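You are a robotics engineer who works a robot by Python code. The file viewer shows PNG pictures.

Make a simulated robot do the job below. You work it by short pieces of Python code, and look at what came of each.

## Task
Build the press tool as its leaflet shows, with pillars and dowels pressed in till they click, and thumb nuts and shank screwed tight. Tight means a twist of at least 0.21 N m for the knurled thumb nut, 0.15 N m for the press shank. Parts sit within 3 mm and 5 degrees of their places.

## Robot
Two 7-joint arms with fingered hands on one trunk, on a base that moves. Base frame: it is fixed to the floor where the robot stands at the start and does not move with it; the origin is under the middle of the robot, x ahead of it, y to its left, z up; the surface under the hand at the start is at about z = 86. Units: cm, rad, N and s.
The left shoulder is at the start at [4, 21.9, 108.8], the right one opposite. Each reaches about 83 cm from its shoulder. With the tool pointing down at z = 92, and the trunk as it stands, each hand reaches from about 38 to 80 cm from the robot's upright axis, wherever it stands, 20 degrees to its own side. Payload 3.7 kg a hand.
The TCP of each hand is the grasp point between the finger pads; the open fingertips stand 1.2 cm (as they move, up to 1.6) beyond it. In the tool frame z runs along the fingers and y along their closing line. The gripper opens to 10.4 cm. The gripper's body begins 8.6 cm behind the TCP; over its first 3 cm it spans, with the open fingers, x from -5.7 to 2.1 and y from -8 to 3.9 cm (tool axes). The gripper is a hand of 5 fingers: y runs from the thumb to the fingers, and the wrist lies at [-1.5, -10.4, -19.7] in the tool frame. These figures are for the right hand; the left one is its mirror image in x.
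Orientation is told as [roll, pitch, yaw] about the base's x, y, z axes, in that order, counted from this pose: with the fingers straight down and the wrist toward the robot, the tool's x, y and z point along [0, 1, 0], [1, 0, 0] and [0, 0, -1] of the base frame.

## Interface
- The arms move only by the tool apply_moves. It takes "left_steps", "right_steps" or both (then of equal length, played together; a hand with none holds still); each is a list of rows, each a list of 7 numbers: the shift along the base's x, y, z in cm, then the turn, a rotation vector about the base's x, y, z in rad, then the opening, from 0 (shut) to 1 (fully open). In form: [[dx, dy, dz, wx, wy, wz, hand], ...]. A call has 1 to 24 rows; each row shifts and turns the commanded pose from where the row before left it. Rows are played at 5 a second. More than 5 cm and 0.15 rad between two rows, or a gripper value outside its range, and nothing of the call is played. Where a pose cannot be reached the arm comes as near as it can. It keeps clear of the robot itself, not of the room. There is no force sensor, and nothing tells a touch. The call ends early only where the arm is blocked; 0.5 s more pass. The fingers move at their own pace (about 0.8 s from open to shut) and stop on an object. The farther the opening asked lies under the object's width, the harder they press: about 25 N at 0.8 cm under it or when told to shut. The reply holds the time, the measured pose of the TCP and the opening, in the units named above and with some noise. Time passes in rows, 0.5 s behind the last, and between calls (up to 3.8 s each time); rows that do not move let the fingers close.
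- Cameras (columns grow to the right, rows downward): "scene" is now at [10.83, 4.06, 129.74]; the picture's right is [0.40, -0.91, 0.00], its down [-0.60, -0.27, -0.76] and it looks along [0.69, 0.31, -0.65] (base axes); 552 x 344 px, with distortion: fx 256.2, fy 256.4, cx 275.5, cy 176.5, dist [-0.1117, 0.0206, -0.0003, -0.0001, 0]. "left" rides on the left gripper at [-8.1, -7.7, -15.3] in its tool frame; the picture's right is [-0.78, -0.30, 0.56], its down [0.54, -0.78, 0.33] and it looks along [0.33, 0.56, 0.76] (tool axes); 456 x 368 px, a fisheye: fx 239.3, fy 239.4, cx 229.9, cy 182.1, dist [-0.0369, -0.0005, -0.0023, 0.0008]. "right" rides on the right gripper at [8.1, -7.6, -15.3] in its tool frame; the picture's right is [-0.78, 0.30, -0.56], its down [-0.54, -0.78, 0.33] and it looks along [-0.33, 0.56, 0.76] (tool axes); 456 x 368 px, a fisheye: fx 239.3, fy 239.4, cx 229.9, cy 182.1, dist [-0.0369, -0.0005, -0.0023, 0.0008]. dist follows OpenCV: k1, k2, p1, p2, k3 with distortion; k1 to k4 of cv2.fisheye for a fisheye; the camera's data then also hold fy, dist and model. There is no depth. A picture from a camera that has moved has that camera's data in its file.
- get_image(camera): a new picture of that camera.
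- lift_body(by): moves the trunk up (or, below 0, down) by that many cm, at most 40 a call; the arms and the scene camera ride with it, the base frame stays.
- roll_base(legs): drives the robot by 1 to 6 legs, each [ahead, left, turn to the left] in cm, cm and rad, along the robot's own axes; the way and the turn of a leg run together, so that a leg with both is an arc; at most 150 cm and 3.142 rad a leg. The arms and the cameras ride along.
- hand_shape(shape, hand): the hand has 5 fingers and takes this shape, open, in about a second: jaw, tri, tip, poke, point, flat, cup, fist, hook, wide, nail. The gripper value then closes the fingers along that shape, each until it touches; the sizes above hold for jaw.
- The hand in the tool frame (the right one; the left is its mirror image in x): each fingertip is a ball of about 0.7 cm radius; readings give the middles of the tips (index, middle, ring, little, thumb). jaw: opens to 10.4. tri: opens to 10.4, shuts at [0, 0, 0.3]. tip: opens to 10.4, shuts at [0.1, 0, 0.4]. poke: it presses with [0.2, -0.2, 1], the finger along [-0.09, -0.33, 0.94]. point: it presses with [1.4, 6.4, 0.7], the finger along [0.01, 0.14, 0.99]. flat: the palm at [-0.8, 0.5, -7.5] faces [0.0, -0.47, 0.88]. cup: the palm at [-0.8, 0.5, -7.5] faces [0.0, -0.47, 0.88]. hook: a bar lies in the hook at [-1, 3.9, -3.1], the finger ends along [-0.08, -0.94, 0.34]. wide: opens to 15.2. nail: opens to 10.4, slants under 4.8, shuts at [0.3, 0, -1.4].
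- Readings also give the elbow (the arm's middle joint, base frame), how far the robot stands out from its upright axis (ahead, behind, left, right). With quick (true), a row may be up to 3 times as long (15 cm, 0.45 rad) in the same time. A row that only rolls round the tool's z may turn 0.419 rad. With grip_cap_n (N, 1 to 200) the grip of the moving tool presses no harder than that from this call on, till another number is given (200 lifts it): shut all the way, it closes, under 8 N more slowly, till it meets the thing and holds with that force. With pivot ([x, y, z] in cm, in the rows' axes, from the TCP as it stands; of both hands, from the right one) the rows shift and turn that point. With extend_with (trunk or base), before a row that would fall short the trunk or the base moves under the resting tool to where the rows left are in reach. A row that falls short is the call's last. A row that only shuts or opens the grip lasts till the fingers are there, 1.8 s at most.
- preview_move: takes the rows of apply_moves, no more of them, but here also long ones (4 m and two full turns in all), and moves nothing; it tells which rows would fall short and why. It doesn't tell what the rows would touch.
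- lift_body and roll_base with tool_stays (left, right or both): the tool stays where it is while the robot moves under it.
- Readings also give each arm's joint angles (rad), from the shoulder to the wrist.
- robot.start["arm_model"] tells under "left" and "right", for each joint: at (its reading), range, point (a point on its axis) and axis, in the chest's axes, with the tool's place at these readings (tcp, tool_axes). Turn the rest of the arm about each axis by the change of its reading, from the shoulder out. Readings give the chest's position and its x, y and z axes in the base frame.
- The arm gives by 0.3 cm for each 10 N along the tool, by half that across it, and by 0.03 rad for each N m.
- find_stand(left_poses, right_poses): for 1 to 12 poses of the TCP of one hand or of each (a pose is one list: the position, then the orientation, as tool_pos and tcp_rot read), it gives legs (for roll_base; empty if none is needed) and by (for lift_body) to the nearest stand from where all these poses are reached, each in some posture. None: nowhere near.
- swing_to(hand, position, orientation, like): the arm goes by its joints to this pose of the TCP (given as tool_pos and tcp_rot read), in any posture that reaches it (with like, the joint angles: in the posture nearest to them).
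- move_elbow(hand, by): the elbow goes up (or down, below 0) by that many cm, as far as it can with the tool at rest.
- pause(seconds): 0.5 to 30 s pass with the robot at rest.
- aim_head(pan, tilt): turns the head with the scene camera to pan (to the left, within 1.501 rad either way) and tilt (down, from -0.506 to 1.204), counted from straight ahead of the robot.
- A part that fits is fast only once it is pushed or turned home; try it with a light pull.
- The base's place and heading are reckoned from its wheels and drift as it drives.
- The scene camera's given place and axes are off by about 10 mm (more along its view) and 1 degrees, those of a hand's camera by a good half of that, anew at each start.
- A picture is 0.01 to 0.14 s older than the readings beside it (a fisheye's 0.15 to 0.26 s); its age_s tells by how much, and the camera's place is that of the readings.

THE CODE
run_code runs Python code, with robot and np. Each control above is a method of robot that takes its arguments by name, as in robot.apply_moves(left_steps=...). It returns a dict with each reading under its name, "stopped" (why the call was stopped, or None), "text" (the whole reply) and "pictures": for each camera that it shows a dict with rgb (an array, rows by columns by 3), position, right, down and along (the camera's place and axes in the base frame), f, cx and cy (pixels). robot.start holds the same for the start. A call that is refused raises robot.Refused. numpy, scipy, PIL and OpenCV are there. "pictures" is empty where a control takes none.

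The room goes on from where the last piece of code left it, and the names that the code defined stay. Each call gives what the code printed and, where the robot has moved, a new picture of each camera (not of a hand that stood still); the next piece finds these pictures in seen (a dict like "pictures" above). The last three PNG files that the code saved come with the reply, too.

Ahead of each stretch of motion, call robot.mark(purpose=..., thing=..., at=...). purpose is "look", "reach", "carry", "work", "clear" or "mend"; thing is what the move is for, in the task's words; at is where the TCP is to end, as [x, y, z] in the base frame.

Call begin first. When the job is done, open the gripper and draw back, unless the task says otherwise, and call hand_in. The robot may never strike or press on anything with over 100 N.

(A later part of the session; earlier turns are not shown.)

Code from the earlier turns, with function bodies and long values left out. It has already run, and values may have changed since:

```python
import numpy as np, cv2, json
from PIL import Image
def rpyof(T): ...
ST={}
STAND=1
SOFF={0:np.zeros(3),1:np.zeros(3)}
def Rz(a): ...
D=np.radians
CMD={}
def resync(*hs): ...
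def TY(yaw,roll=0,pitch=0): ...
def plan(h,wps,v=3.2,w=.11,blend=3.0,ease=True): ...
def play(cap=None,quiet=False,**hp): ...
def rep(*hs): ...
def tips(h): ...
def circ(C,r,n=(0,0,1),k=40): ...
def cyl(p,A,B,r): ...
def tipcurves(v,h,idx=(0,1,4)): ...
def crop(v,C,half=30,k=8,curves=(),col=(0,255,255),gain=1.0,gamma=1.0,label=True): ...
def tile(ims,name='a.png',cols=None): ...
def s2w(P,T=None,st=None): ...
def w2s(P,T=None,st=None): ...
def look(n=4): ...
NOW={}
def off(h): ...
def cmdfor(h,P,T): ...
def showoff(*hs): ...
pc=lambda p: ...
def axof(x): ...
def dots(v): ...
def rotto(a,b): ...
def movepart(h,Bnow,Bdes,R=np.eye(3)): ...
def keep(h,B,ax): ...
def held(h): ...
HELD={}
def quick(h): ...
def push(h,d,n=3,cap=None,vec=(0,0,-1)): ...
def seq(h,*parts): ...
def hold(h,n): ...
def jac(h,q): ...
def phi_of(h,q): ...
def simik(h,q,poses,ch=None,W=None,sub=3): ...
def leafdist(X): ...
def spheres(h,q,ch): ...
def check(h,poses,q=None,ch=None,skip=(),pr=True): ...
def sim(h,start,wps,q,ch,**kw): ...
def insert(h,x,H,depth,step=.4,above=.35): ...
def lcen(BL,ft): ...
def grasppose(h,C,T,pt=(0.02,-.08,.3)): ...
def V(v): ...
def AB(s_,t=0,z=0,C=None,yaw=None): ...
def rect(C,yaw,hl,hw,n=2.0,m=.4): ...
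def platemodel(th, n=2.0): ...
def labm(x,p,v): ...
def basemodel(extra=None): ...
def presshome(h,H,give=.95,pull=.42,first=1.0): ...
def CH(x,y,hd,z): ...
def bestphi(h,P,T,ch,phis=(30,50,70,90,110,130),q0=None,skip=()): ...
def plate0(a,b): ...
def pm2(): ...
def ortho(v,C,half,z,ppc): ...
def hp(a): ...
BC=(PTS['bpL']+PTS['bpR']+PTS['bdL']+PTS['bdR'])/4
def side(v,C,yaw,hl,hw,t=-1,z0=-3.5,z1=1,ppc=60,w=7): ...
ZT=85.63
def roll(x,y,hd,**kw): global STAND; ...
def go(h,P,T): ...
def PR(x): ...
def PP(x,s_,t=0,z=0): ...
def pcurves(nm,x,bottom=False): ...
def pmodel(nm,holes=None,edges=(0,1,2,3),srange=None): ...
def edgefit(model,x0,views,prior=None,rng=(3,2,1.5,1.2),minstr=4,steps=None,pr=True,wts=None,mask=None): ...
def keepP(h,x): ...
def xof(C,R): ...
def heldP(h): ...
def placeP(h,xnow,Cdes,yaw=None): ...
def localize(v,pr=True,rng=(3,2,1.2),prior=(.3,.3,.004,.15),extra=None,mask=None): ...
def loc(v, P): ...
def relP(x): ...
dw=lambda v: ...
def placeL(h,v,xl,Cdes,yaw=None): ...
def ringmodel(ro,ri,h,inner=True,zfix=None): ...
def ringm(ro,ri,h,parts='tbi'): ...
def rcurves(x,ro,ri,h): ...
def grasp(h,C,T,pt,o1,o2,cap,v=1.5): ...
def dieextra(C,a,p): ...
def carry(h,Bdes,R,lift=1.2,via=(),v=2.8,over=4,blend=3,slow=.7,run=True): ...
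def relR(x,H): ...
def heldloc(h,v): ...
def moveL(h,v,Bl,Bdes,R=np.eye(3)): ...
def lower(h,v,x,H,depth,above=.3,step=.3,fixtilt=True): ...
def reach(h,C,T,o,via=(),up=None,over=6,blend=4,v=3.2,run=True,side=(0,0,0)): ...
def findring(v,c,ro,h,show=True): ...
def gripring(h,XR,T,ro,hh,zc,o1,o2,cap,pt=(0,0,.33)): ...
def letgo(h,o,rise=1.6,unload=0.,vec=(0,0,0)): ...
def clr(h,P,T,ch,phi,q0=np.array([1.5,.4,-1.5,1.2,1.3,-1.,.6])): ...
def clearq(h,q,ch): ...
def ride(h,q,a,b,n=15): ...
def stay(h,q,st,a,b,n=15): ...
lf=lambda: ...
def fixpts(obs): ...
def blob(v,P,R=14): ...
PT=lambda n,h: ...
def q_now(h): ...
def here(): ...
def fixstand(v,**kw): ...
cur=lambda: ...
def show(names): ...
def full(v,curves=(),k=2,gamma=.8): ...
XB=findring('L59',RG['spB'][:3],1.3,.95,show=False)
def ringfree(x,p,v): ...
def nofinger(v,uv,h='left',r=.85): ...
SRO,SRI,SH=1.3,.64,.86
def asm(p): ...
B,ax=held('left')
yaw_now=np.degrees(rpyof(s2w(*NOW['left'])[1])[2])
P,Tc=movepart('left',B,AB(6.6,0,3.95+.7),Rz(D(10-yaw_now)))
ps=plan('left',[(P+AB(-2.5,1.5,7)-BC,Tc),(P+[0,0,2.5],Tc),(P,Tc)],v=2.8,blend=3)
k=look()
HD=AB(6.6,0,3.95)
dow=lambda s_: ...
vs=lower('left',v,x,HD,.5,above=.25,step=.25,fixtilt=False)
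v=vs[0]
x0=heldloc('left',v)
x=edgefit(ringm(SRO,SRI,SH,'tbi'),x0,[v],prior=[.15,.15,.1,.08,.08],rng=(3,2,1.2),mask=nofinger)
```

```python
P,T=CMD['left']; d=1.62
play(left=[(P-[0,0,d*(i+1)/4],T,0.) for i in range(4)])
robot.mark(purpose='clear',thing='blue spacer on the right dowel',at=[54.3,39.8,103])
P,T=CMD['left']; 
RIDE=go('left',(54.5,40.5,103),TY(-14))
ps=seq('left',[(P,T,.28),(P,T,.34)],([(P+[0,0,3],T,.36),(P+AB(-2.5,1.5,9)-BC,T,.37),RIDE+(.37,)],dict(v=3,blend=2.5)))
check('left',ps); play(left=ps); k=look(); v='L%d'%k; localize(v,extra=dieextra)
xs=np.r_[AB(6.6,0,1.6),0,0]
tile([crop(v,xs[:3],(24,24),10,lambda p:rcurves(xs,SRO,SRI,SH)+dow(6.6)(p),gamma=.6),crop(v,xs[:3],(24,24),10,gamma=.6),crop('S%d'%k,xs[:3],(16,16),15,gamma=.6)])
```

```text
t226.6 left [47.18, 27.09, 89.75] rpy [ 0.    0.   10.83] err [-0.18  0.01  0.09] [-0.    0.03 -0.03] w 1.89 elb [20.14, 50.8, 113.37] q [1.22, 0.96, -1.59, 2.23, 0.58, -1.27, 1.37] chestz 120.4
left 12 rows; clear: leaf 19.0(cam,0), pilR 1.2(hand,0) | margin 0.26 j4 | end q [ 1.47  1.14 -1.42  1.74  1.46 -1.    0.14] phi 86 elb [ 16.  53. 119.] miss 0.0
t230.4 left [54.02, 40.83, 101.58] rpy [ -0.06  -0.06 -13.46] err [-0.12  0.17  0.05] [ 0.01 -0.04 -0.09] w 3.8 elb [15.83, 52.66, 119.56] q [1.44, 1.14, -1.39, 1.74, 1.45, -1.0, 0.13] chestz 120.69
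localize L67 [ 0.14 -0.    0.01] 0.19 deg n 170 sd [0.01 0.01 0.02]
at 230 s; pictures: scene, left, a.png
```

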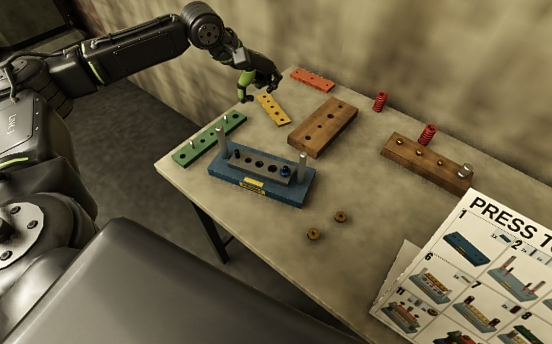

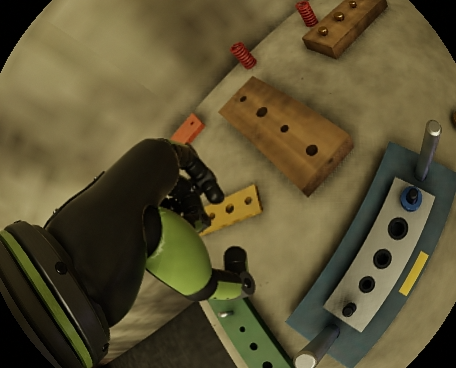

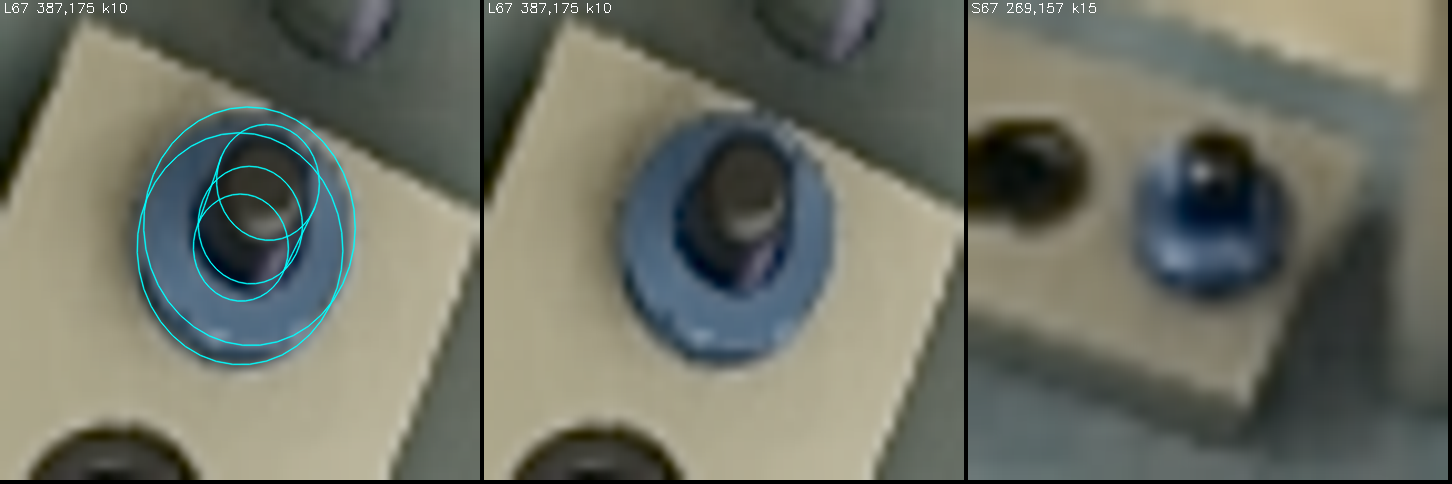

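```python
DIEFREE=[2,3]
qL=np.array(ST['left_joint angles'])
for hd in(-30,-35,-40):
    st=ride('left',qL,here(),(10,0,hd,120.7)); ch=CH(10,0,hd,120.7)
    for yw in(-75,-90):
        Tt=TY(yw,22); C=np.r_[XB[:2],ZT+.72]-Tt@np.array([-.2,-.04,-1.45])
        sim('left',st,[(C+[3,2,9],Tt),(C+[0,0,3],Tt),(C,Tt)],qL,ch)
ch=CH(10,0,14,120.7)
for yw in(-20,-29,-35):
    Tt=TY(yw,22); C=AB(-6.6,0,1.6+.72)-Tt@np.array([-.2,-.04,-1.45])
    sim('left',CMD['left'],[(C+[2,-2,8],Tt),(C,Tt)],qL,ch)
```

```text
ride left  end [ 70.44  -0.75 101.74] yaw -57
left 12 rows; clear: leaf 4.7(cam,11), table 2.6(hand,11) | margin 0.78 j4 | end q [ 1.25  0.4  -1.59  1.26  0.78 -0.76  0.26] phi 87 elb [ 54.  12. 111.] miss 0.0
left 13 rows; clear: leaf 5.2(cam,12), table 2.6(hand,12) | margin 0.78 j4 | end q [ 1.23  0.44 -1.56  1.21  1.09 -0.63 -0.24] phi 87 elb [ 55.  13. 111.] miss 0.0
ride left leaf 8.8(cam) end [ 70.11  -5.99 101.74] yaw -62
left 11 rows; clear: leaf 4.7(cam,10), table 2.6(hand,10) | margin 0.78 j4 | end q [ 1.23  0.54 -1.58  1.36  0.73 -0.79  0.33] phi 88 elb [ 56.  13. 111.] miss 0.0
left 11 rows; clear: leaf 5.2(cam,10), table 2.6(hand,10) | margin 0.78 j4 | end q [ 1.22  0.58 -1.55  1.32  1.02 -0.64 -0.14] phi 88 elb [ 56.  14. 111.] miss 0.0
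ride left leaf 8.1(cam) end [ 69.32 -11.19 101.74] yaw -67
left 10 rows; clear: leaf 4.7(cam,9), table 2.6(hand,9) | margin 0.78 j4 | end q [ 1.21  0.67 -1.57  1.46  0.69 -0.81  0.4 ] phi 89 elb [ 58.  13. 112.] miss 0.0
left 10 rows; clear: leaf 5.2(cam,9), table 2.6(hand,9) | margin 0.78 j4 | end q [ 1.2   0.71 -1.54  1.42  0.96 -0.64 -0.05] phi 90 elb [ 58.  14. 112.] miss 0.0
left 8 rows; clear: leaf 31.8(cam,3), pilL -0.2(hand,7) | margin 0.23 j4 | end q [ 1.16  1.35 -1.6   2.23  0.53 -0.85  0.56] phi 99 elb [  9.  54. 117.] miss 0.0
left 9 rows; clear: leaf 33.9(cam,4), pilL -0.4(hand,8) | margin 0.27 j4 | end q [ 1.15  1.39 -1.59  2.2   0.65 -0.71  0.32] phi 100 elb [  8.  54. 118.] miss 0.0
left 10 rows; clear: leaf 35.2(cam,3), pilL -0.6(hand,9) | margin 0.30 j4 | end q [ 1.16  1.4  -1.59  2.17  0.78 -0.62  0.13] phi 100 elb [  8.  54. 118.] miss 0.0
at 230 s; pictures: none, as the robot has not moved
```

```python
robot.mark(purpose='reach',thing='far blue spacer',at=[68.8,-24,85.2])
roll(10,0,-31); resync(); SOFF[STAND]=SOFF[7].copy()
k=look(); rep('left'); v='L%d'%k
XB=findring(v,XB[:3],SRO,SH,show=False)
tile([full(v,[circ(XB[:3],SRO)]+lf()),crop(v,XB[:3],(16,16),10,rcurves(XB,SRO,SRI,SH)+dots(v),gamma=.5)])
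TB=TY(-80,22); PT=np.array([-.2,-.04,-1.45]); C=np.r_[XB[:2],ZT+.66]-TB@PT
ps=reach('left',C+[0,0,3.5],TB,.37,over=5,side=(2.5,1.5,0),run=False)
```

```text
rolled in 2.5 s None {} at [10.36 -0.45] -32.6 stands out [59.0, 31.1, 56.8, 59.8]
t232.9 left [70.56, -3.36, 101.68] rpy [  0.    0.  -59.3] err [0. 0. 0.] [0. 0. 0.] w 3.8 elb [52.44, 32.31, 119.07] q [1.44, 1.14, -1.39, 1.74, 1.45, -1.0, 0.14] chestz 120.71
edgefit L68 n30 med0.22 sd [0.02, 0.022, 0.01, 0.001, 0.001]
found [ 68.75 -23.93  85.63]
left 11 rows; clear: leaf 5.5(cam,4) | margin 0.78 j4 | end q [ 1.3   0.5  -1.56  1.35  0.9  -0.78  0.12] phi 87 elb [ 56.  13. 113.] miss 0.0
at 233 s; pictures: scene, right, left, a.png
```

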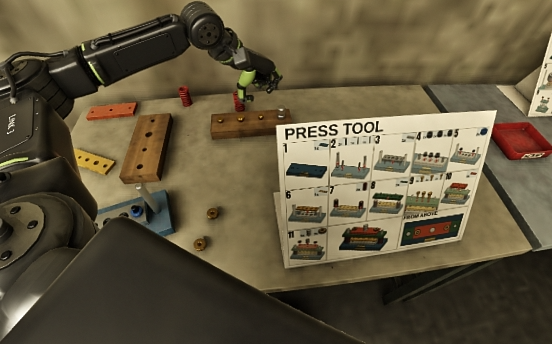

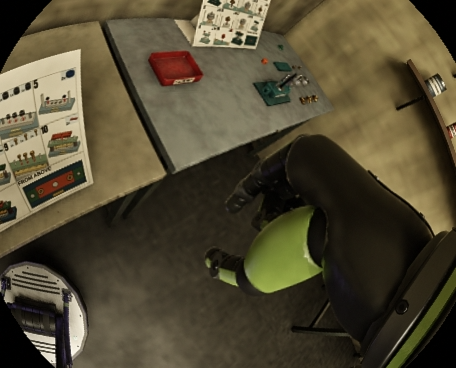

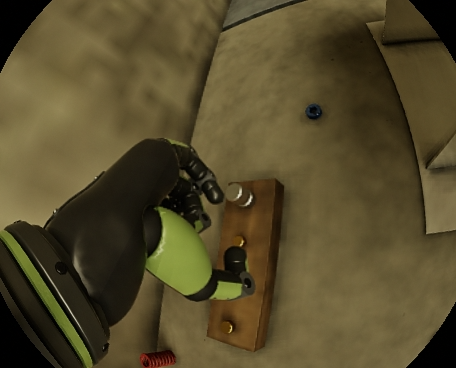

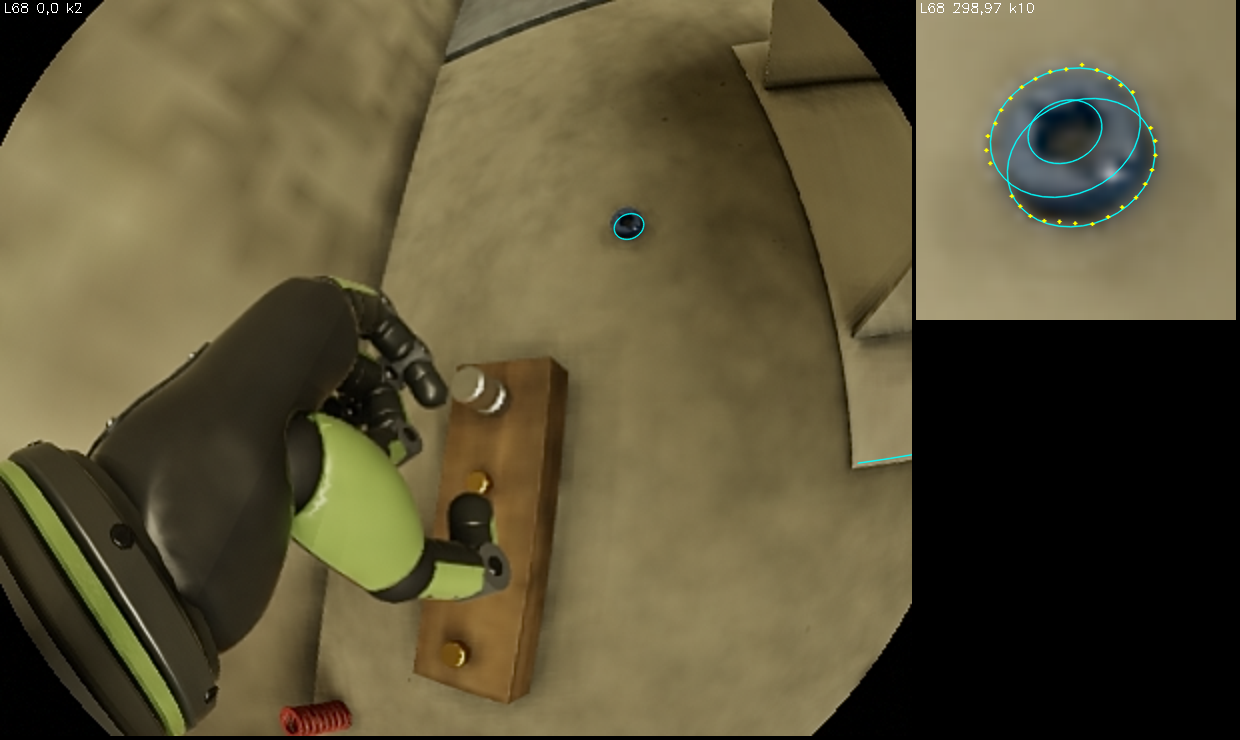

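```python
vs=reach('left',C+[0,0,3.5],TB,.37,over=5,side=(2.5,1.5,0))
XB=edgefit(ringm(SRO,SRI,SH,'tbi'),XB,[vs[0]],prior=[.4,.4,.01,.001,.001],rng=(5,3,1.5)); print(XB)
xx=edgefit(ringfree,np.r_[XB[:3],SRO,SRI,SH],[vs[0]],prior=[.3,.3,.01,.2,.2,.3],rng=(2,1.5,1.2)); print(xx)
tile([crop(vs[0],XB[:3]+[0,0,2],(60,55),6,rcurves(XB,SRO,SRI,SH)+tipcurves(vs[0],'left')+dots(vs[0]),gamma=.55),crop(vs[0],XB[:3],(24,24),10,gamma=.5)])
```

```text
left 11 rows; clear: leaf 5.5(cam,4) | margin 0.78 j4 | end q [ 1.3   0.5  -1.56  1.35  0.9  -0.78  0.12] phi 87 elb [ 56.  13. 113.] miss 0.0
t235.6 left [69.21, -24.64, 88.61] rpy [ 22.    -0.11 -80.33] err [-0.19  0.02 -0.09] [-0.05 -0.04  0.13] w 3.95 elb [55.52, 13.26, 112.69] q [1.28, 0.5, -1.54, 1.37, 0.87, -0.79, 0.13] chestz 120.79
left nail [[-0.18, 2.7, -1.36], [0.89, -0.4, -4.64], [2.47, -0.65, -5.58], [3.74, -0.88, -6.25], [-0.2, -2.72, -1.53]]
left cam-derived [ 69.39 -24.52  88.4 ] [ 22.05  -0.07 -80.32] minus cmd [-0.01  0.14 -0.3 ] [-0.   -0.09  0.13]
edgefit L69 n48 med0.35 sd [0.016, 0.01, 0.01, 0.001, 0.001]
[ 69.02 -23.98  85.64  -0.     0.  ]
edgefit L69 n48 med0.20 sd [0.025, 0.013, 0.01, 0.014, 0.011, 0.03]
[ 68.97 -23.96  85.63   1.3    0.64   0.95]
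at 236 s; pictures: scene, left, a.png
```

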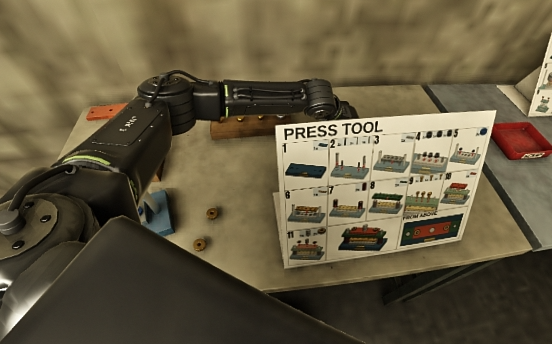

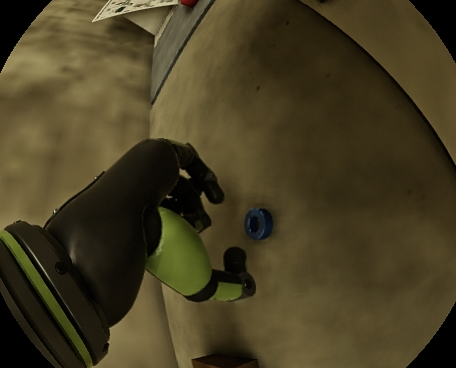

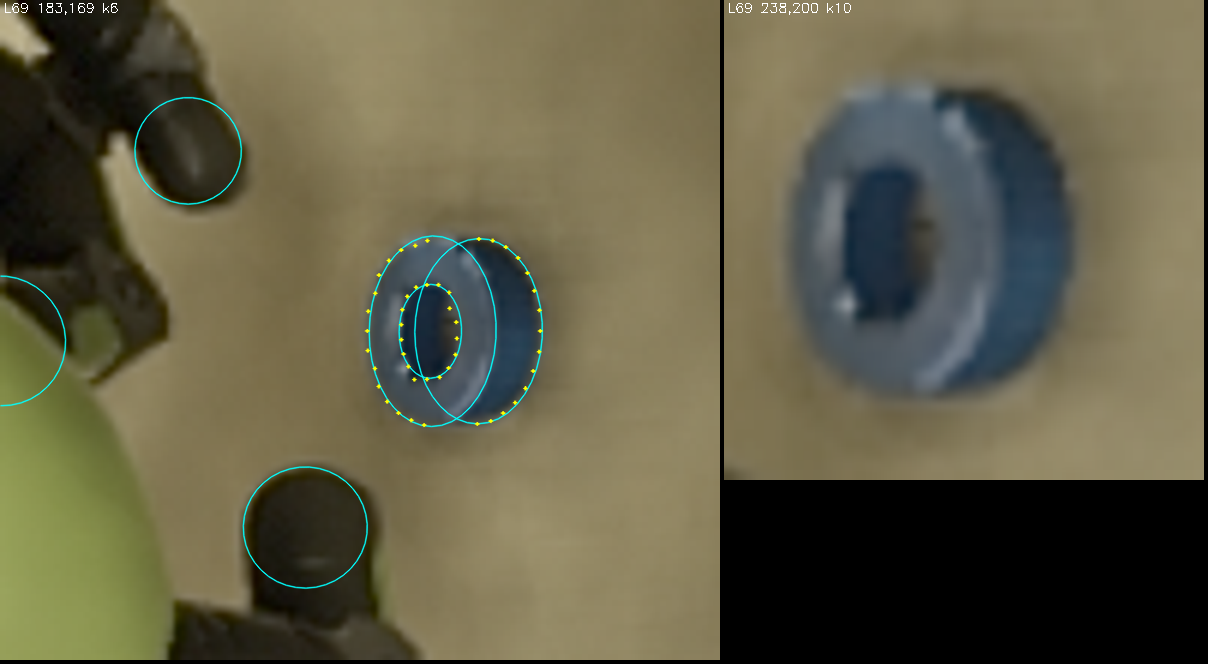

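```python
SH=.97; XB[:2]=xx[:2]
vs=grasp('left',np.r_[XB[:2],ZT+.58],TB,(-.27,-.06,-1.45),.37,.36,5); v=vs[0]
P,Tw=s2w(*NOW['left']); tp=np.array(ST['left_fingertips']); c=P+Tw@((tp[0]+tp[4])/2); print('pinch mid',c)
x=edgefit(ringm(SRO,SRI,SH,'tbi'),np.r_[c[:2],ZT,0,0],[v],prior=[.2,.2,.05,.02,.02],rng=(3,2,1.2),mask=nofinger); print(x[:3]-XB[:3],np.degrees(x[3:5]))
keep('left',x[:3],axof(x)); print(HELD['left']); i1=crop(v,x[:3]+[0,0,.6],(30,30),10,rcurves(x,SRO,SRI,SH)+dots(v),gamma=.55)
if 1.7<ST['left_grip_width']<2.7:
    robot.mark(purpose='carry',thing='far blue spacer to the left dowel',at=[43.7,39.2,90])
    P,T=CMD['left']; play(left=[(P+[0,0,.8*(i+1)],T,0.) for i in range(3)]); tips('left')
    k=look(); v='L%d'%k
    B,ax=held('left'); x0=np.r_[B,ax[:2]/ax[2]]
    x=edgefit(ringm(SRO,SRI,SH,'tbi'),x0,[v],prior=[.1,.1,.1,.05,.05],rng=(3,2,1.2),mask=nofinger); print(x[:3]-B,np.degrees(x[3:5]))
tile([i1,crop(v,x[:3]+[0,0,.6],(30,30),10,rcurves(x,SRO,SRI,SH)+dots(v),gamma=.55)])
```

```text
t237.5 left [69.48, -24.89, 85.47] rpy [ 22.    -0.46 -80.33] err [-0.12 -0.18  0.2 ] [-0.45 -0.16  0.23] w 2.6 elb [55.44, 12.49, 111.28] q [1.24, 0.47, -1.57, 1.3, 0.84, -0.71, 0.14] chestz 120.85
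left nail [[-0.29, 1.81, -1.35], [0.89, -0.4, -4.64], [2.56, -0.65, -5.47], [3.6, -0.79, -6.09], [-0.25, -2.14, -1.47]]
left cam-derived [ 69.63 -24.61  85.36] [ 22.14  -0.55 -80.32] minus cmd [0.03 0.1  0.1 ] [-0.52 -0.31  0.23]
pinch mid [ 69.01 -23.88  86.57]
edgefit L70 n45 med0.21 sd [0.052, 0.026, 0.038, 0.01, 0.013]
[-0.1   0.06  0.01] [-1.79  1.46]
(array([-0.75, -0.18, -0.61]), array([ 0.35, -0.02, -0.94]))
t238.6 left [69.46, -24.64, 87.71] rpy [ 22.06  -0.23 -80.44] err [-0.14  0.07  0.04] [-0.22 -0.18  0.11] w 2.02 elb [55.81, 13.08, 112.37] q [1.27, 0.49, -1.56, 1.34, 0.87, -0.76, 0.13] chestz 120.89
left nail [[-0.24, 1.69, -1.38], [0.92, -0.33, -5.32], [2.53, -0.7, -6.07], [3.56, -0.69, -6.69], [-0.19, -1.79, -1.55]]
edgefit L71 n43 med0.23 sd [0.063, 0.031, 0.047, 0.013, 0.016]
[ 0.04 -0.08 -0.02] [-2.63 -1.85]
at 239 s; pictures: scene, left, a.png
```

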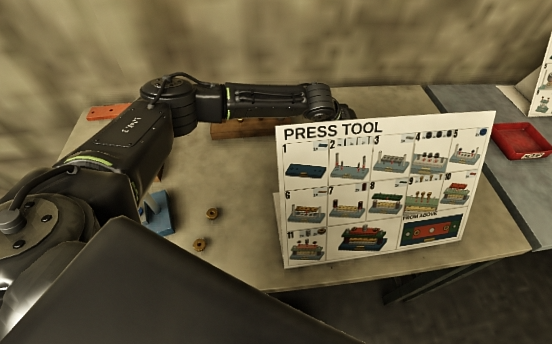

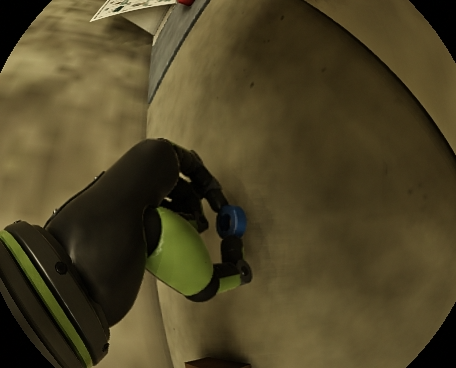

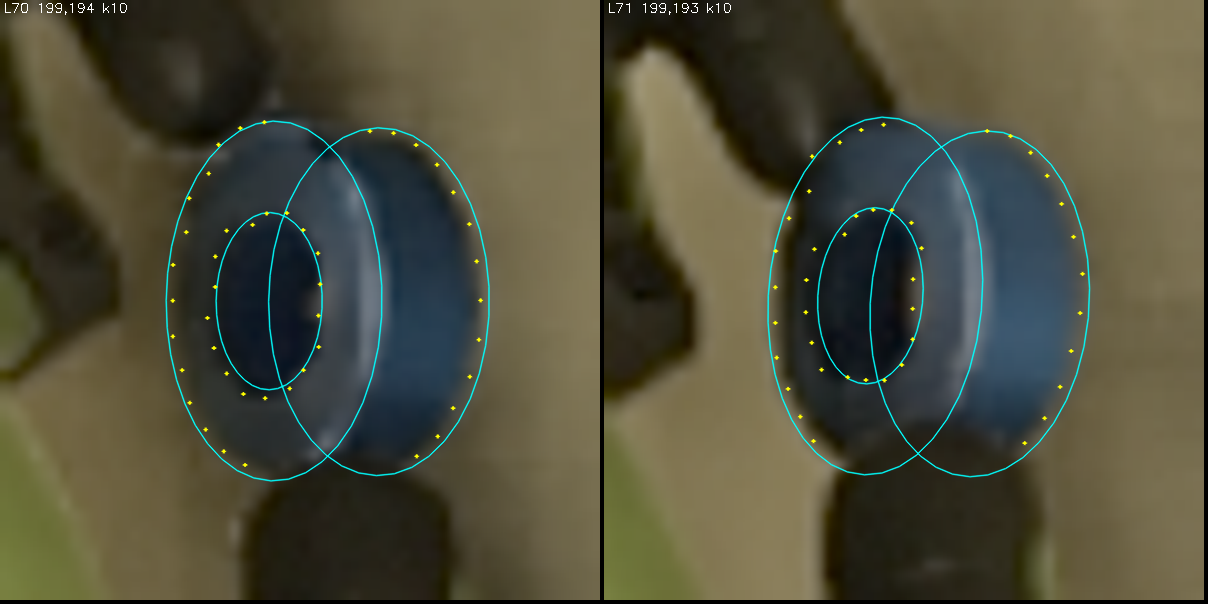

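```python
keep('left',x[:3],axof(x)); print(HELD['left'])
for P_,yw in(((71,-5,101.5),-75),((70,-2,101.5),-72),((70,0,101.5),-75)):
    ps=plan('left',[(w2s([70.5,-21,96]),None),go('left',P_,TY(yw,22))],blend=5); Q=check('left',ps)
    ride('left',Q[-1],here(),(10,0,14,121))
```

```text
(array([-0.73, -0.09, -0.58]), array([ 0.33,  0.02, -0.94]))
left 10 rows; clear: leaf 3.6(cam,6) | margin 0.65 j4 | end q [ 1.48  1.09 -1.47  1.86  1.17 -0.95 -0.02] phi 87 elb [ 53.  31. 120.] miss 0.0
ride left leaf 5.3(cam) end [ 56.43  40.04 101.82] yaw -30
left 11 rows; clear: leaf 2.9(cam,6) | margin 0.56 j4 | end q [ 1.47  1.19 -1.47  1.95  1.13 -0.97  0.04] phi 88 elb [ 52.  33. 120.] miss 0.0
ride left leaf 5.7(cam), pilL 8.1(hand) end [ 53.6   41.44 101.81] yaw -27
left 12 rows; clear: leaf 3.2(cam,6) | margin 0.55 j4 | end q [ 1.47  1.26 -1.47  1.96  1.22 -0.92 -0.09] phi 88 elb [ 51.  35. 120.] miss 0.0
ride left leaf 8.1(cam), pilL 7.3(hand) end [ 52.18  42.85 101.81] yaw -30
at 239 s; pictures: none, as the robot has not moved
```

```python
ps=plan('left',[(w2s([72,-21,97]),w2s([0,0,0],TY(-80,15))[1]),go('left',(71.5,-2,101.5),TY(-75,15))],blend=5); Q=check('left',ps); ride('left',Q[-1],here(),(10,0,14,121))
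play(left=ps)
roll(10,0,14); resync(); SOFF[STAND]=SOFF[8].copy()
k=look(); rep('left')
fixstand('S%d'%k,extra=dieextra); v='L%d'%k
B,ax=held('left'); x=edgefit(ringm(SRO,SRI,SH,'tbi'),np.r_[B,ax[:2]/ax[2]],[v],prior=[.1,.1,.05,.03,.03],rng=(3,2,1.2),mask=nofinger); print(x[:3]-B,np.degrees(x[3:5]),np.degrees(ax[:2]))
tile([full(v,asm),crop(v,x[:3]+[0,0,.6],(25,25),8,rcurves(x,SRO,SRI,SH)+dots(v),gamma=.55)])
```

```text
left 11 rows; clear: leaf 6.0(cam,3) | margin 0.72 j4 | end q [ 1.46  1.16 -1.42  1.79  1.4  -0.95 -0.19] phi 86 elb [ 52.  33. 120.] miss 0.0
ride left pilL 8.9(hand) end [ 54.65  42.51 101.81] yaw -30
t241.7 left [71.23, -2.96, 101.71] rpy [ 14.73   0.23 -75.69] err [-0.19 -0.06  0.08] [ 0.16  0.14 -0.02] w 2.02 elb [52.31, 32.69, 119.3] q [1.44, 1.16, -1.4, 1.79, 1.39, -0.97, -0.18] chestz 120.69
rolled in 2.6 s None {} at [9.88 0.52] 14.2 stands out [57.7, 31.1, 57.0, 59.8]
t244.3 left [54.66, 41.54, 101.63] rpy [ 14.73   0.17 -30.42] err [0. 0. 0.] [0. 0. 0.] w 2.02 elb [15.73, 52.99, 119.34] q [1.44, 1.16, -1.4, 1.79, 1.39, -0.97, -0.18] chestz 120.72
localize S72 [ 0.07 -0.04 -0.  ] -0.19 deg n 180 sd [0.01 0.01 0.01]
localize S72 [-0.01 -0.02 -0.  ] 0.05 deg n 180 sd [0.01 0.01 0.01]
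stand 10 [ 0.22 -0.19] -0.5704667157235226
edgefit L72 n43 med0.27 sd [0.044, 0.021, 0.039, 0.013, 0.014]
[ 0.01  0.04 -0.02] [4.15 3.05] [3.72 3.  ]
at 244 s; pictures: scene, right, left, a.png
```

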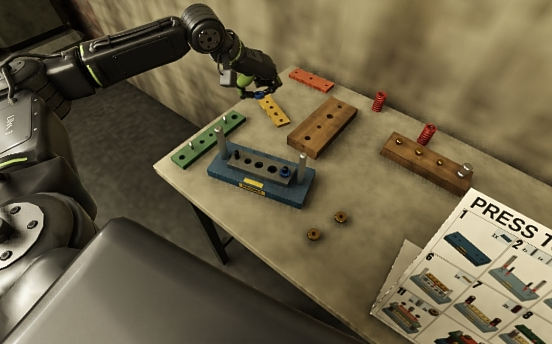

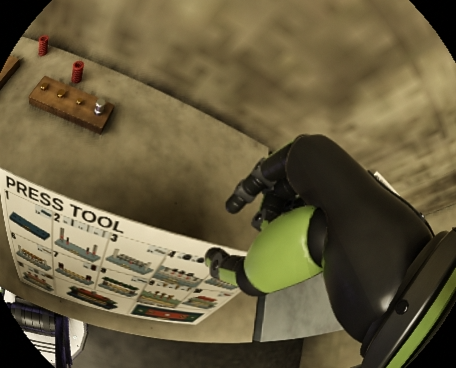

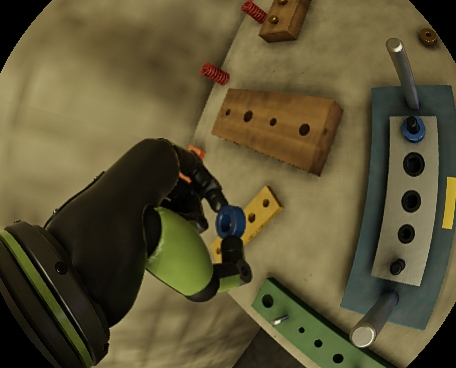

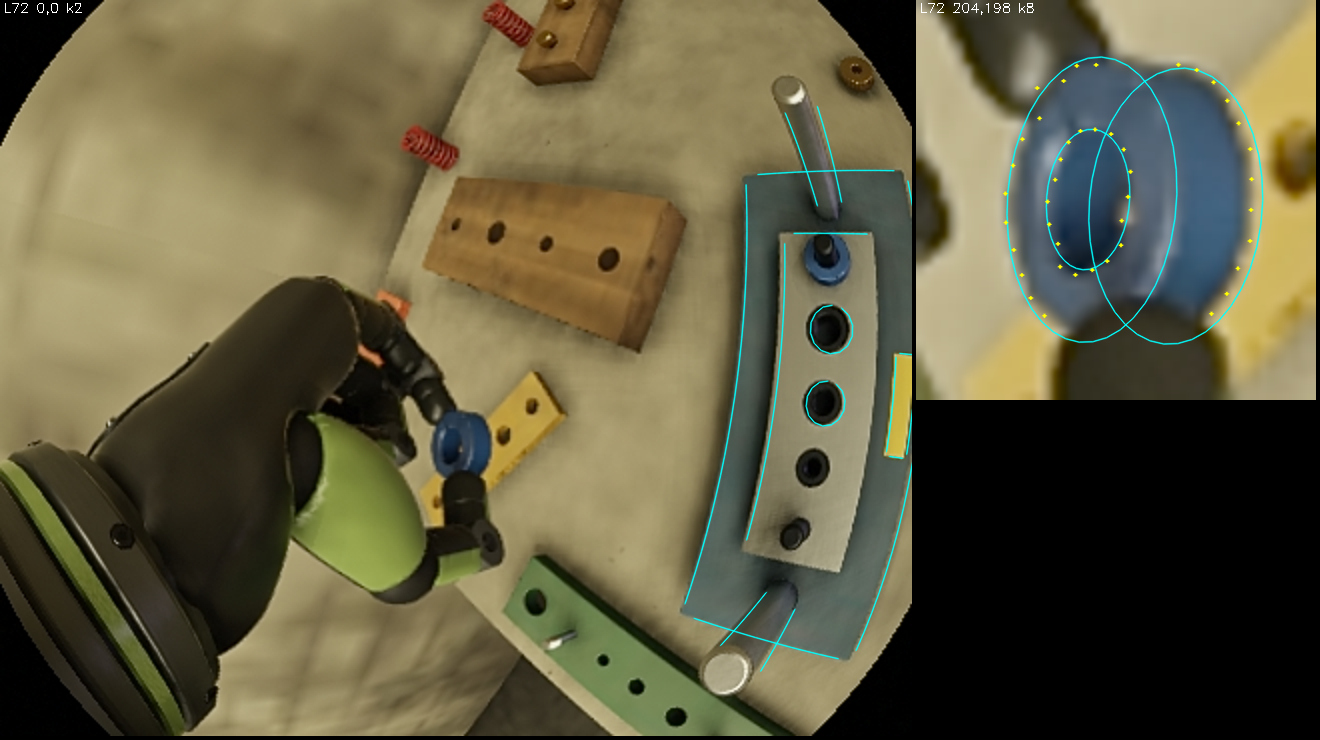

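```python
a=np.array([.35,.015,-.937]); HELD['left']=(HELD['left'][0],a/np.linalg.norm(a))
B,ax=held('left'); HD=AB(-6.6,0,3.95)
P,Tc=movepart('left',B,HD+[0,0,.7],rotto(ax,[0,0,1])); print(np.degrees(rpyof(Tc)))
ps=plan('left',[(P+[1.5,-3.2,7],Tc),(P+[-.2,-.8,2.5],Tc),(P,Tc)],v=2.6,blend=3); check('left',ps)
play(left=ps); k=look(); showoff('left'); v='L%d'%k; s='S%d'%k
localize(v,extra=dieextra); localize(s,extra=dieextra)
x0=heldloc('left',v)
x=edgefit(ringm(SRO,SRI,SH,'tbi'),x0,[v],prior=[.1,.1,.05,.02,.02],rng=(3,2,1.2),mask=nofinger); print(x[:3]-x0[:3]); print(relR(x,HD))
tile([crop(v,x[:3]+[0,0,-.3],(60,45),6,lambda p:rcurves(x,SRO,SRI,SH)+dots(v)+dow(-6.6)(p),gamma=.5),crop(s,x[:3]+[0,0,1],(30,27),10,lambda p:rcurves(x,SRO,SRI,SH)+dow(-6.6)(p),gamma=.5),full(v,asm,k=1),crop(s,x[:3]+[0,0,1],(30,27),10,gamma=.5)],cols=2)
```

```text
[ 20.53  -0.96 -30.45]
left 9 rows; clear: leaf 34.8(cam,4), pilL 0.7(hand,8) | margin 0.23 j4 | end q [ 1.22  1.46 -1.54  2.22  0.87 -0.7   0.16] phi 98 elb [  6.  54. 119.] miss 0.0
t247.0 left [43.77, 39.98, 92.8] rpy [ 20.51  -0.86 -30.42] err [ 0.09  0.   -0.09] [0.04 0.09 0.03] w 1.98 elb [6.36, 54.37, 119.05] q [1.18, 1.45, -1.5, 2.22, 0.87, -0.71, 0.16] chestz 120.67
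left cam-derived [43.83 40.2  92.77] [ 20.49  -0.9  -30.42] minus cmd [ 0.15  0.22 -0.12] [0.   0.07 0.03]
localize L73 [0.25 0.3  0.02] 0.09 deg n 158 sd [0.01 0.01 0.01]
localize S73 [ 0.02 -0.   -0.02] 0.00 deg n 175 sd [0.04 0.03 0.07]
edgefit L73 n43 med0.37 sd [0.048, 0.024, 0.036, 0.012, 0.012]
[-0.06  0.02 -0.02]
('s 0.06 t -0.35 z 0.65 tilt', array([-0.35, -0.49]))
at 247 s; pictures: scene, left, a.png
```

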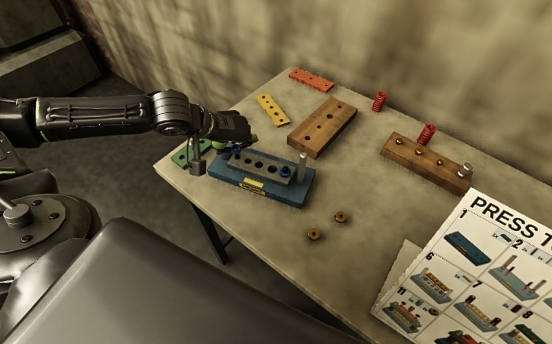

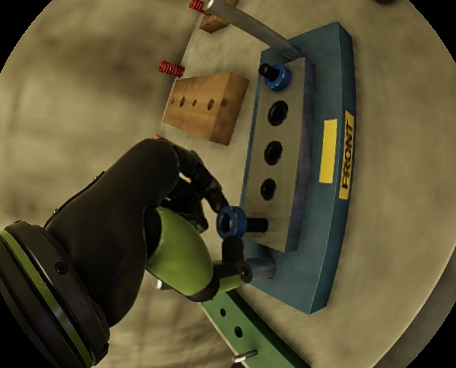

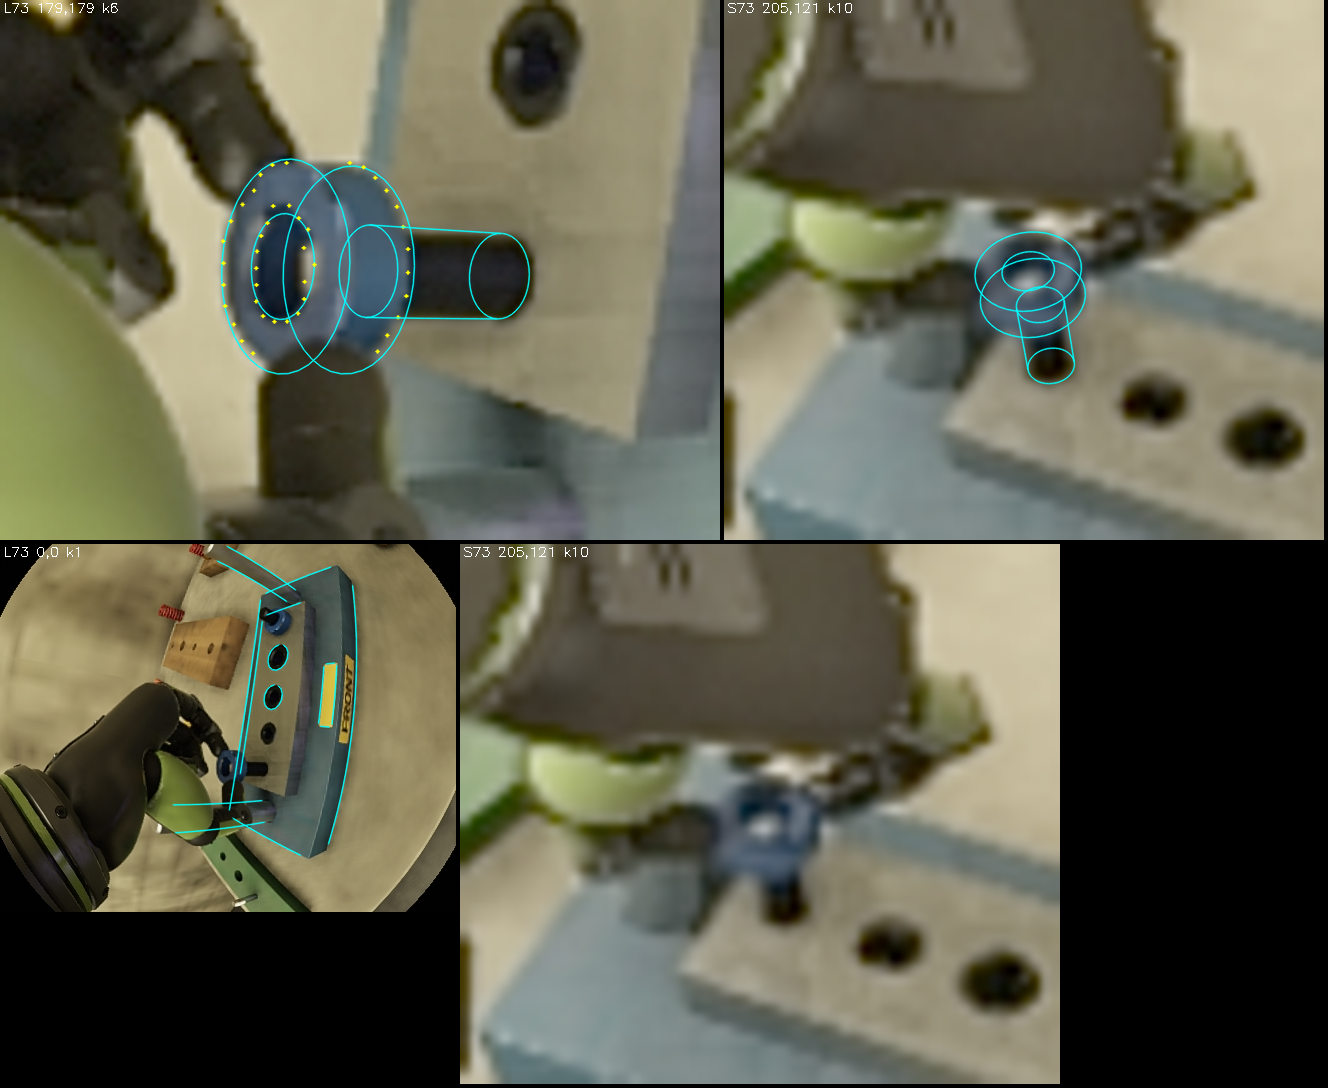

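```python
x2=edgefit(ringm(SRO,SRI,SH,'tbi'),x0,[v,s],prior=[.2,.2,.12,.02,.02],rng=(2,1.2),mask=lambda v_,uv: nofinger(v_,uv)); print(relR(x2,HD))
x[:3]=(x[:3]+x2[:3])/2; print(relR(x,HD))
vs=lower('left',v,x,HD,.45,above=.25,step=.23,fixtilt=False); v=vs[0]; s=vs[2]
localize(v,extra=dieextra); localize(s,extra=dieextra); x0=heldloc('left',v)
x=edgefit(ringm(SRO,SRI,SH,'tbi'),x0,[v],prior=[.15,.15,.1,.1,.1],rng=(3,2,1.2),mask=nofinger); print(x[:3]-x0[:3],relR(x,HD))
tile([crop(v,x[:3]+[0,0,-.3],(40,35),8,lambda p:rcurves(x,SRO,SRI,SH)+dots(v)+dow(-6.6)(p),gamma=.5),crop(v,x[:3]+[0,0,-.3],(40,35),8,gamma=.5)],cols=2)
```

```text
edgefit L73 n43 med0.37 S73 n44 med0.15 sd [0.04, 0.022, 0.032, 0.011, 0.012]
('s 0.06 t -0.33 z 0.63 tilt', array([-0.41, -0.49]))
('s 0.06 t -0.34 z 0.64 tilt', array([-0.35, -0.49]))
t248.7 left [43.92, 40.13, 91.81] rpy [ 20.51  -0.86 -30.42] err [-0.07 -0.01  0.01] [0.04 0.09 0.03] w 1.98 elb [6.66, 54.03, 118.35] q [1.15, 1.44, -1.51, 2.2, 0.84, -0.69, 0.17] chestz 120.67
left nail [[-0.24, 1.69, -1.38], [0.92, -0.33, -5.32], [2.53, -0.7, -6.07], [3.56, -0.69, -6.69], [-0.19, -1.97, -1.4]]
give [-0.1   0.03  0.03]
localize L74 [0.23 0.2  0.06] 0.03 deg n 157 sd [0.01 0.01 0.01]
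localize S74 [ 0.04  0.01 -0.04] 0.03 deg n 172 sd [0.04 0.04 0.07]
edgefit L74 n43 med0.26 sd [0.075, 0.035, 0.057, 0.012, 0.014]
[-0.01 -0.08  0.  ] ('s -0.07 t -0.09 z -0.46 tilt', array([2.99, 5.1 ]))
at 249 s; pictures: scene, left, a.png
```

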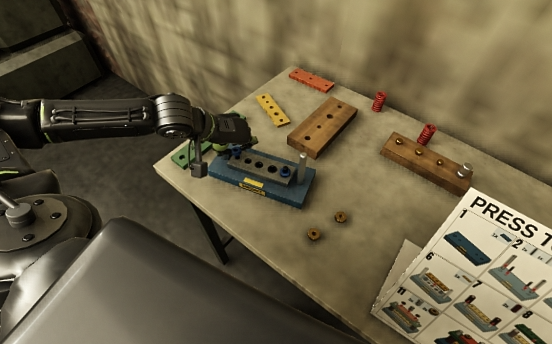

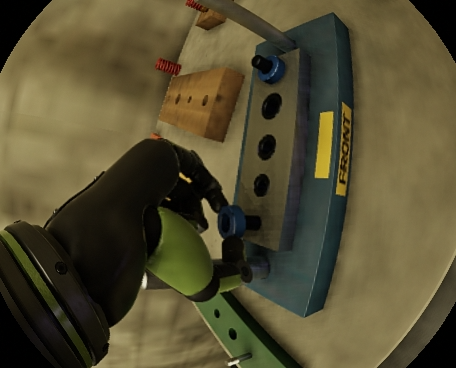

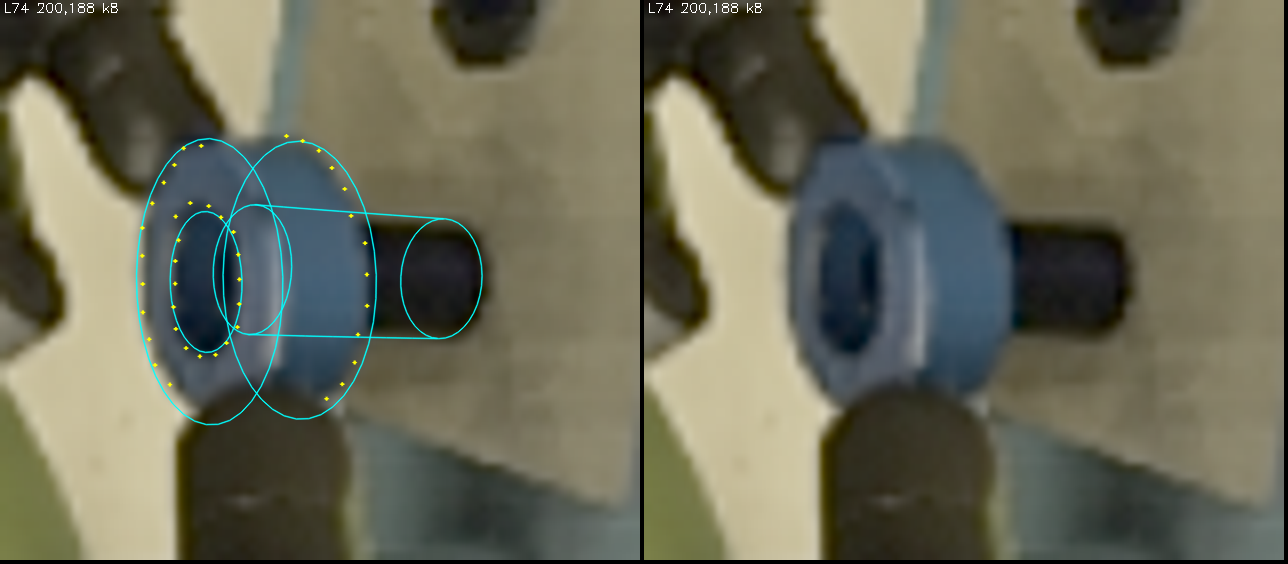

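```python
P,T=CMD['left']; e0=off('left')[0].copy()
play(left=[(P+(AB(0,-.04)-BC)*min(1,i+1)-[0,0,.3*(i+1)],T,0.) for i in range(3)]); tips('left')
k=look(); v='L%d'%k; s='S%d'%k; print('give',off('left')[0]-e0)
localize(v,extra=dieextra); x0=heldloc('left',v)
x=edgefit(ringm(SRO,SRI,SH,'tbi'),x0,[v],prior=[.15,.15,.1,.1,.1],rng=(3,2,1.2),mask=nofinger); print(x[:3]-x0[:3],relR(x,HD))
Pw,Tw=s2w(*NOW['left']); Pl=loc(v,Pw); print('pillar top in tool',Tw.T@(AB(-10.5,0,10.25)-Pl))
tile([crop(v,x[:3]+[0,0,-.3],(40,35),8,lambda p:rcurves(x,SRO,SRI,SH)+dots(v)+dow(-6.6)(p),gamma=.5),crop(v,x[:3]+[0,0,-.3],(40,35),8,gamma=.5)],cols=2)
```

```text
t249.8 left [43.95, 40.2, 90.98] rpy [ 20.51  -0.86 -30.42] err [0.   0.07 0.08] [0.04 0.09 0.03] w 1.98 elb [6.83, 54.22, 118.22] q [1.13, 1.43, -1.51, 2.19, 0.81, -0.67, 0.19] chestz 120.67
left nail [[-0.24, 1.69, -1.38], [0.92, -0.33, -5.32], [2.53, -0.7, -6.07], [3.56, -0.69, -6.69], [-0.28, -1.88, -1.46]]
give [ 0.08 -0.01 -0.06]
localize L75 [ 0.3   0.22 -0.11] -0.03 deg n 155 sd [0.01 0.01 0.01]
edgefit L75 n38 med0.28 sd [0.074, 0.034, 0.056, 0.014, 0.015]
[ 0.05 -0.05 -0.03] ('s -0.05 t -0.07 z -1.28 tilt', array([0.12, 1.69]))
pillar top in tool [ 4.4  -2.75 -6.74]
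at 250 s; pictures: scene, left, a.png
```

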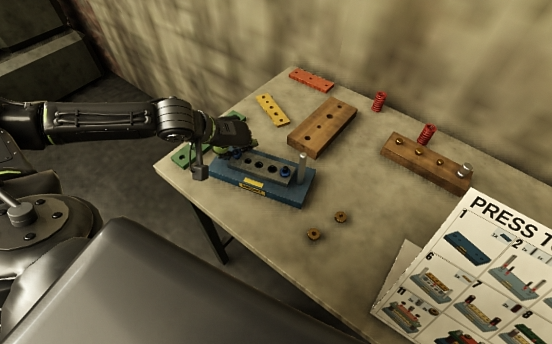

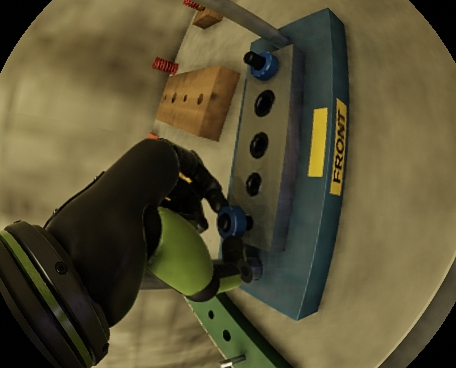

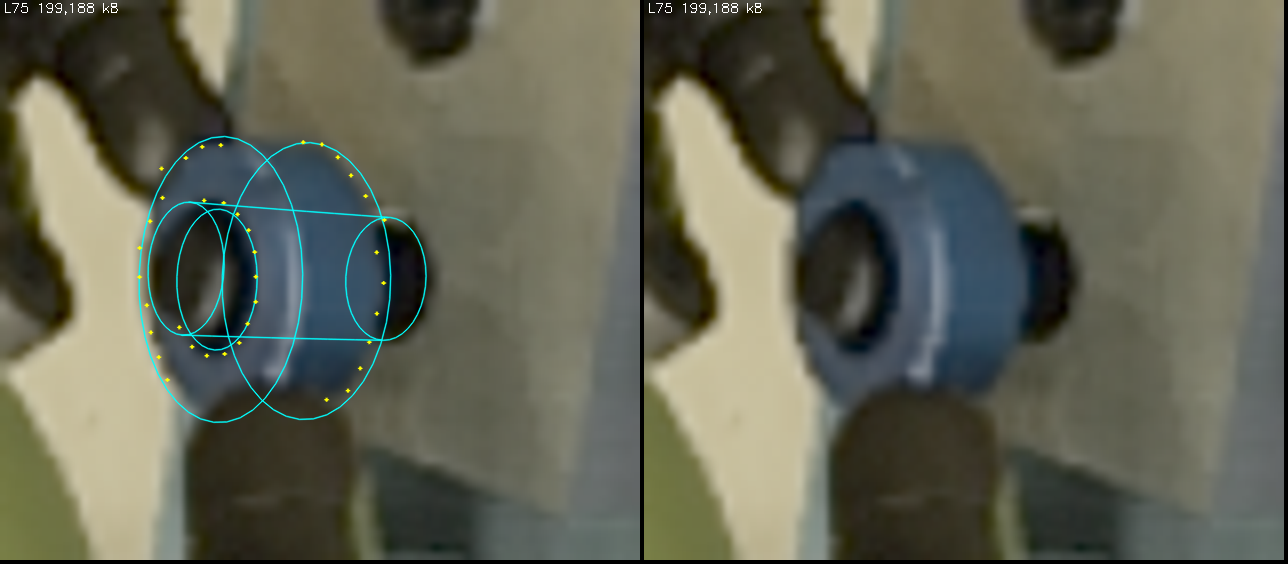

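```python
RP=go('left',(58,42,100),TY(-20))
P,T=CMD['left']; play(left=[(P-[0,0,.35*(i+1)],T,0.) for i in range(2)],quiet=True)
robot.mark(purpose='clear',thing='blue spacer on the left dowel',at=[58,42,100])
P,T=CMD['left']
ps=seq('left',[(P,T,.28),(P,T,.33)],([(P+[0,-.2,2.6],T,.34),(P+[1.8,-3.2,8],T,.36),(P+[7,-2,10.5],None,.4),RP+(.5,)],dict(v=2.8,blend=2.5)))
check('left',ps); play(left=ps); k=look(); v='L%d'%k; s='S%d'%k; localize(v,extra=dieextra); localize(s,extra=dieextra)
xs=np.r_[AB(-6.6,0,1.6),0,0]; xs2=np.r_[AB(6.6,0,1.6),0,0]
tile([crop(v,xs[:3],(24,24),10,lambda p:rcurves(xs,SRO,SRI,SH)+dow(-6.6)(p),gamma=.6),crop(v,xs[:3],(24,24),10,gamma=.6),crop(s,AB(0,0,2),(40,24),10,lambda p:rcurves(xs,SRO,SRI,SH)[:2]+rcurves(xs2,SRO,SRI,SH)[:2],gamma=.6)],cols=2)
```

```text
left 13 rows; clear: leaf 33.8(cam,6), pilL -1.0(hand,0) | margin 0.27 j4 | end q [ 1.38  1.05 -1.33  1.54  1.54 -1.   -0.11] phi 83 elb [ 19.  52. 118.] miss 0.0
t254.3 left [57.56, 42.14, 100.08] rpy [ -0.4    0.17 -19.31] err [ 0.09  0.11 -0.07] [-0.23  0.26  0.09] w 5.2 elb [19.52, 52.01, 118.35] q [1.41, 1.05, -1.37, 1.54, 1.56, -0.99, -0.11] chestz 120.75
localize L76 [0.2  0.09 0.02] 0.14 deg n 150 sd [0.01 0.01 0.02]
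localize S76 [ 0.01  0.02 -0.03] 0.07 deg n 179 sd [0.04 0.04 0.06]
at 254 s; pictures: scene, left, a.png
```

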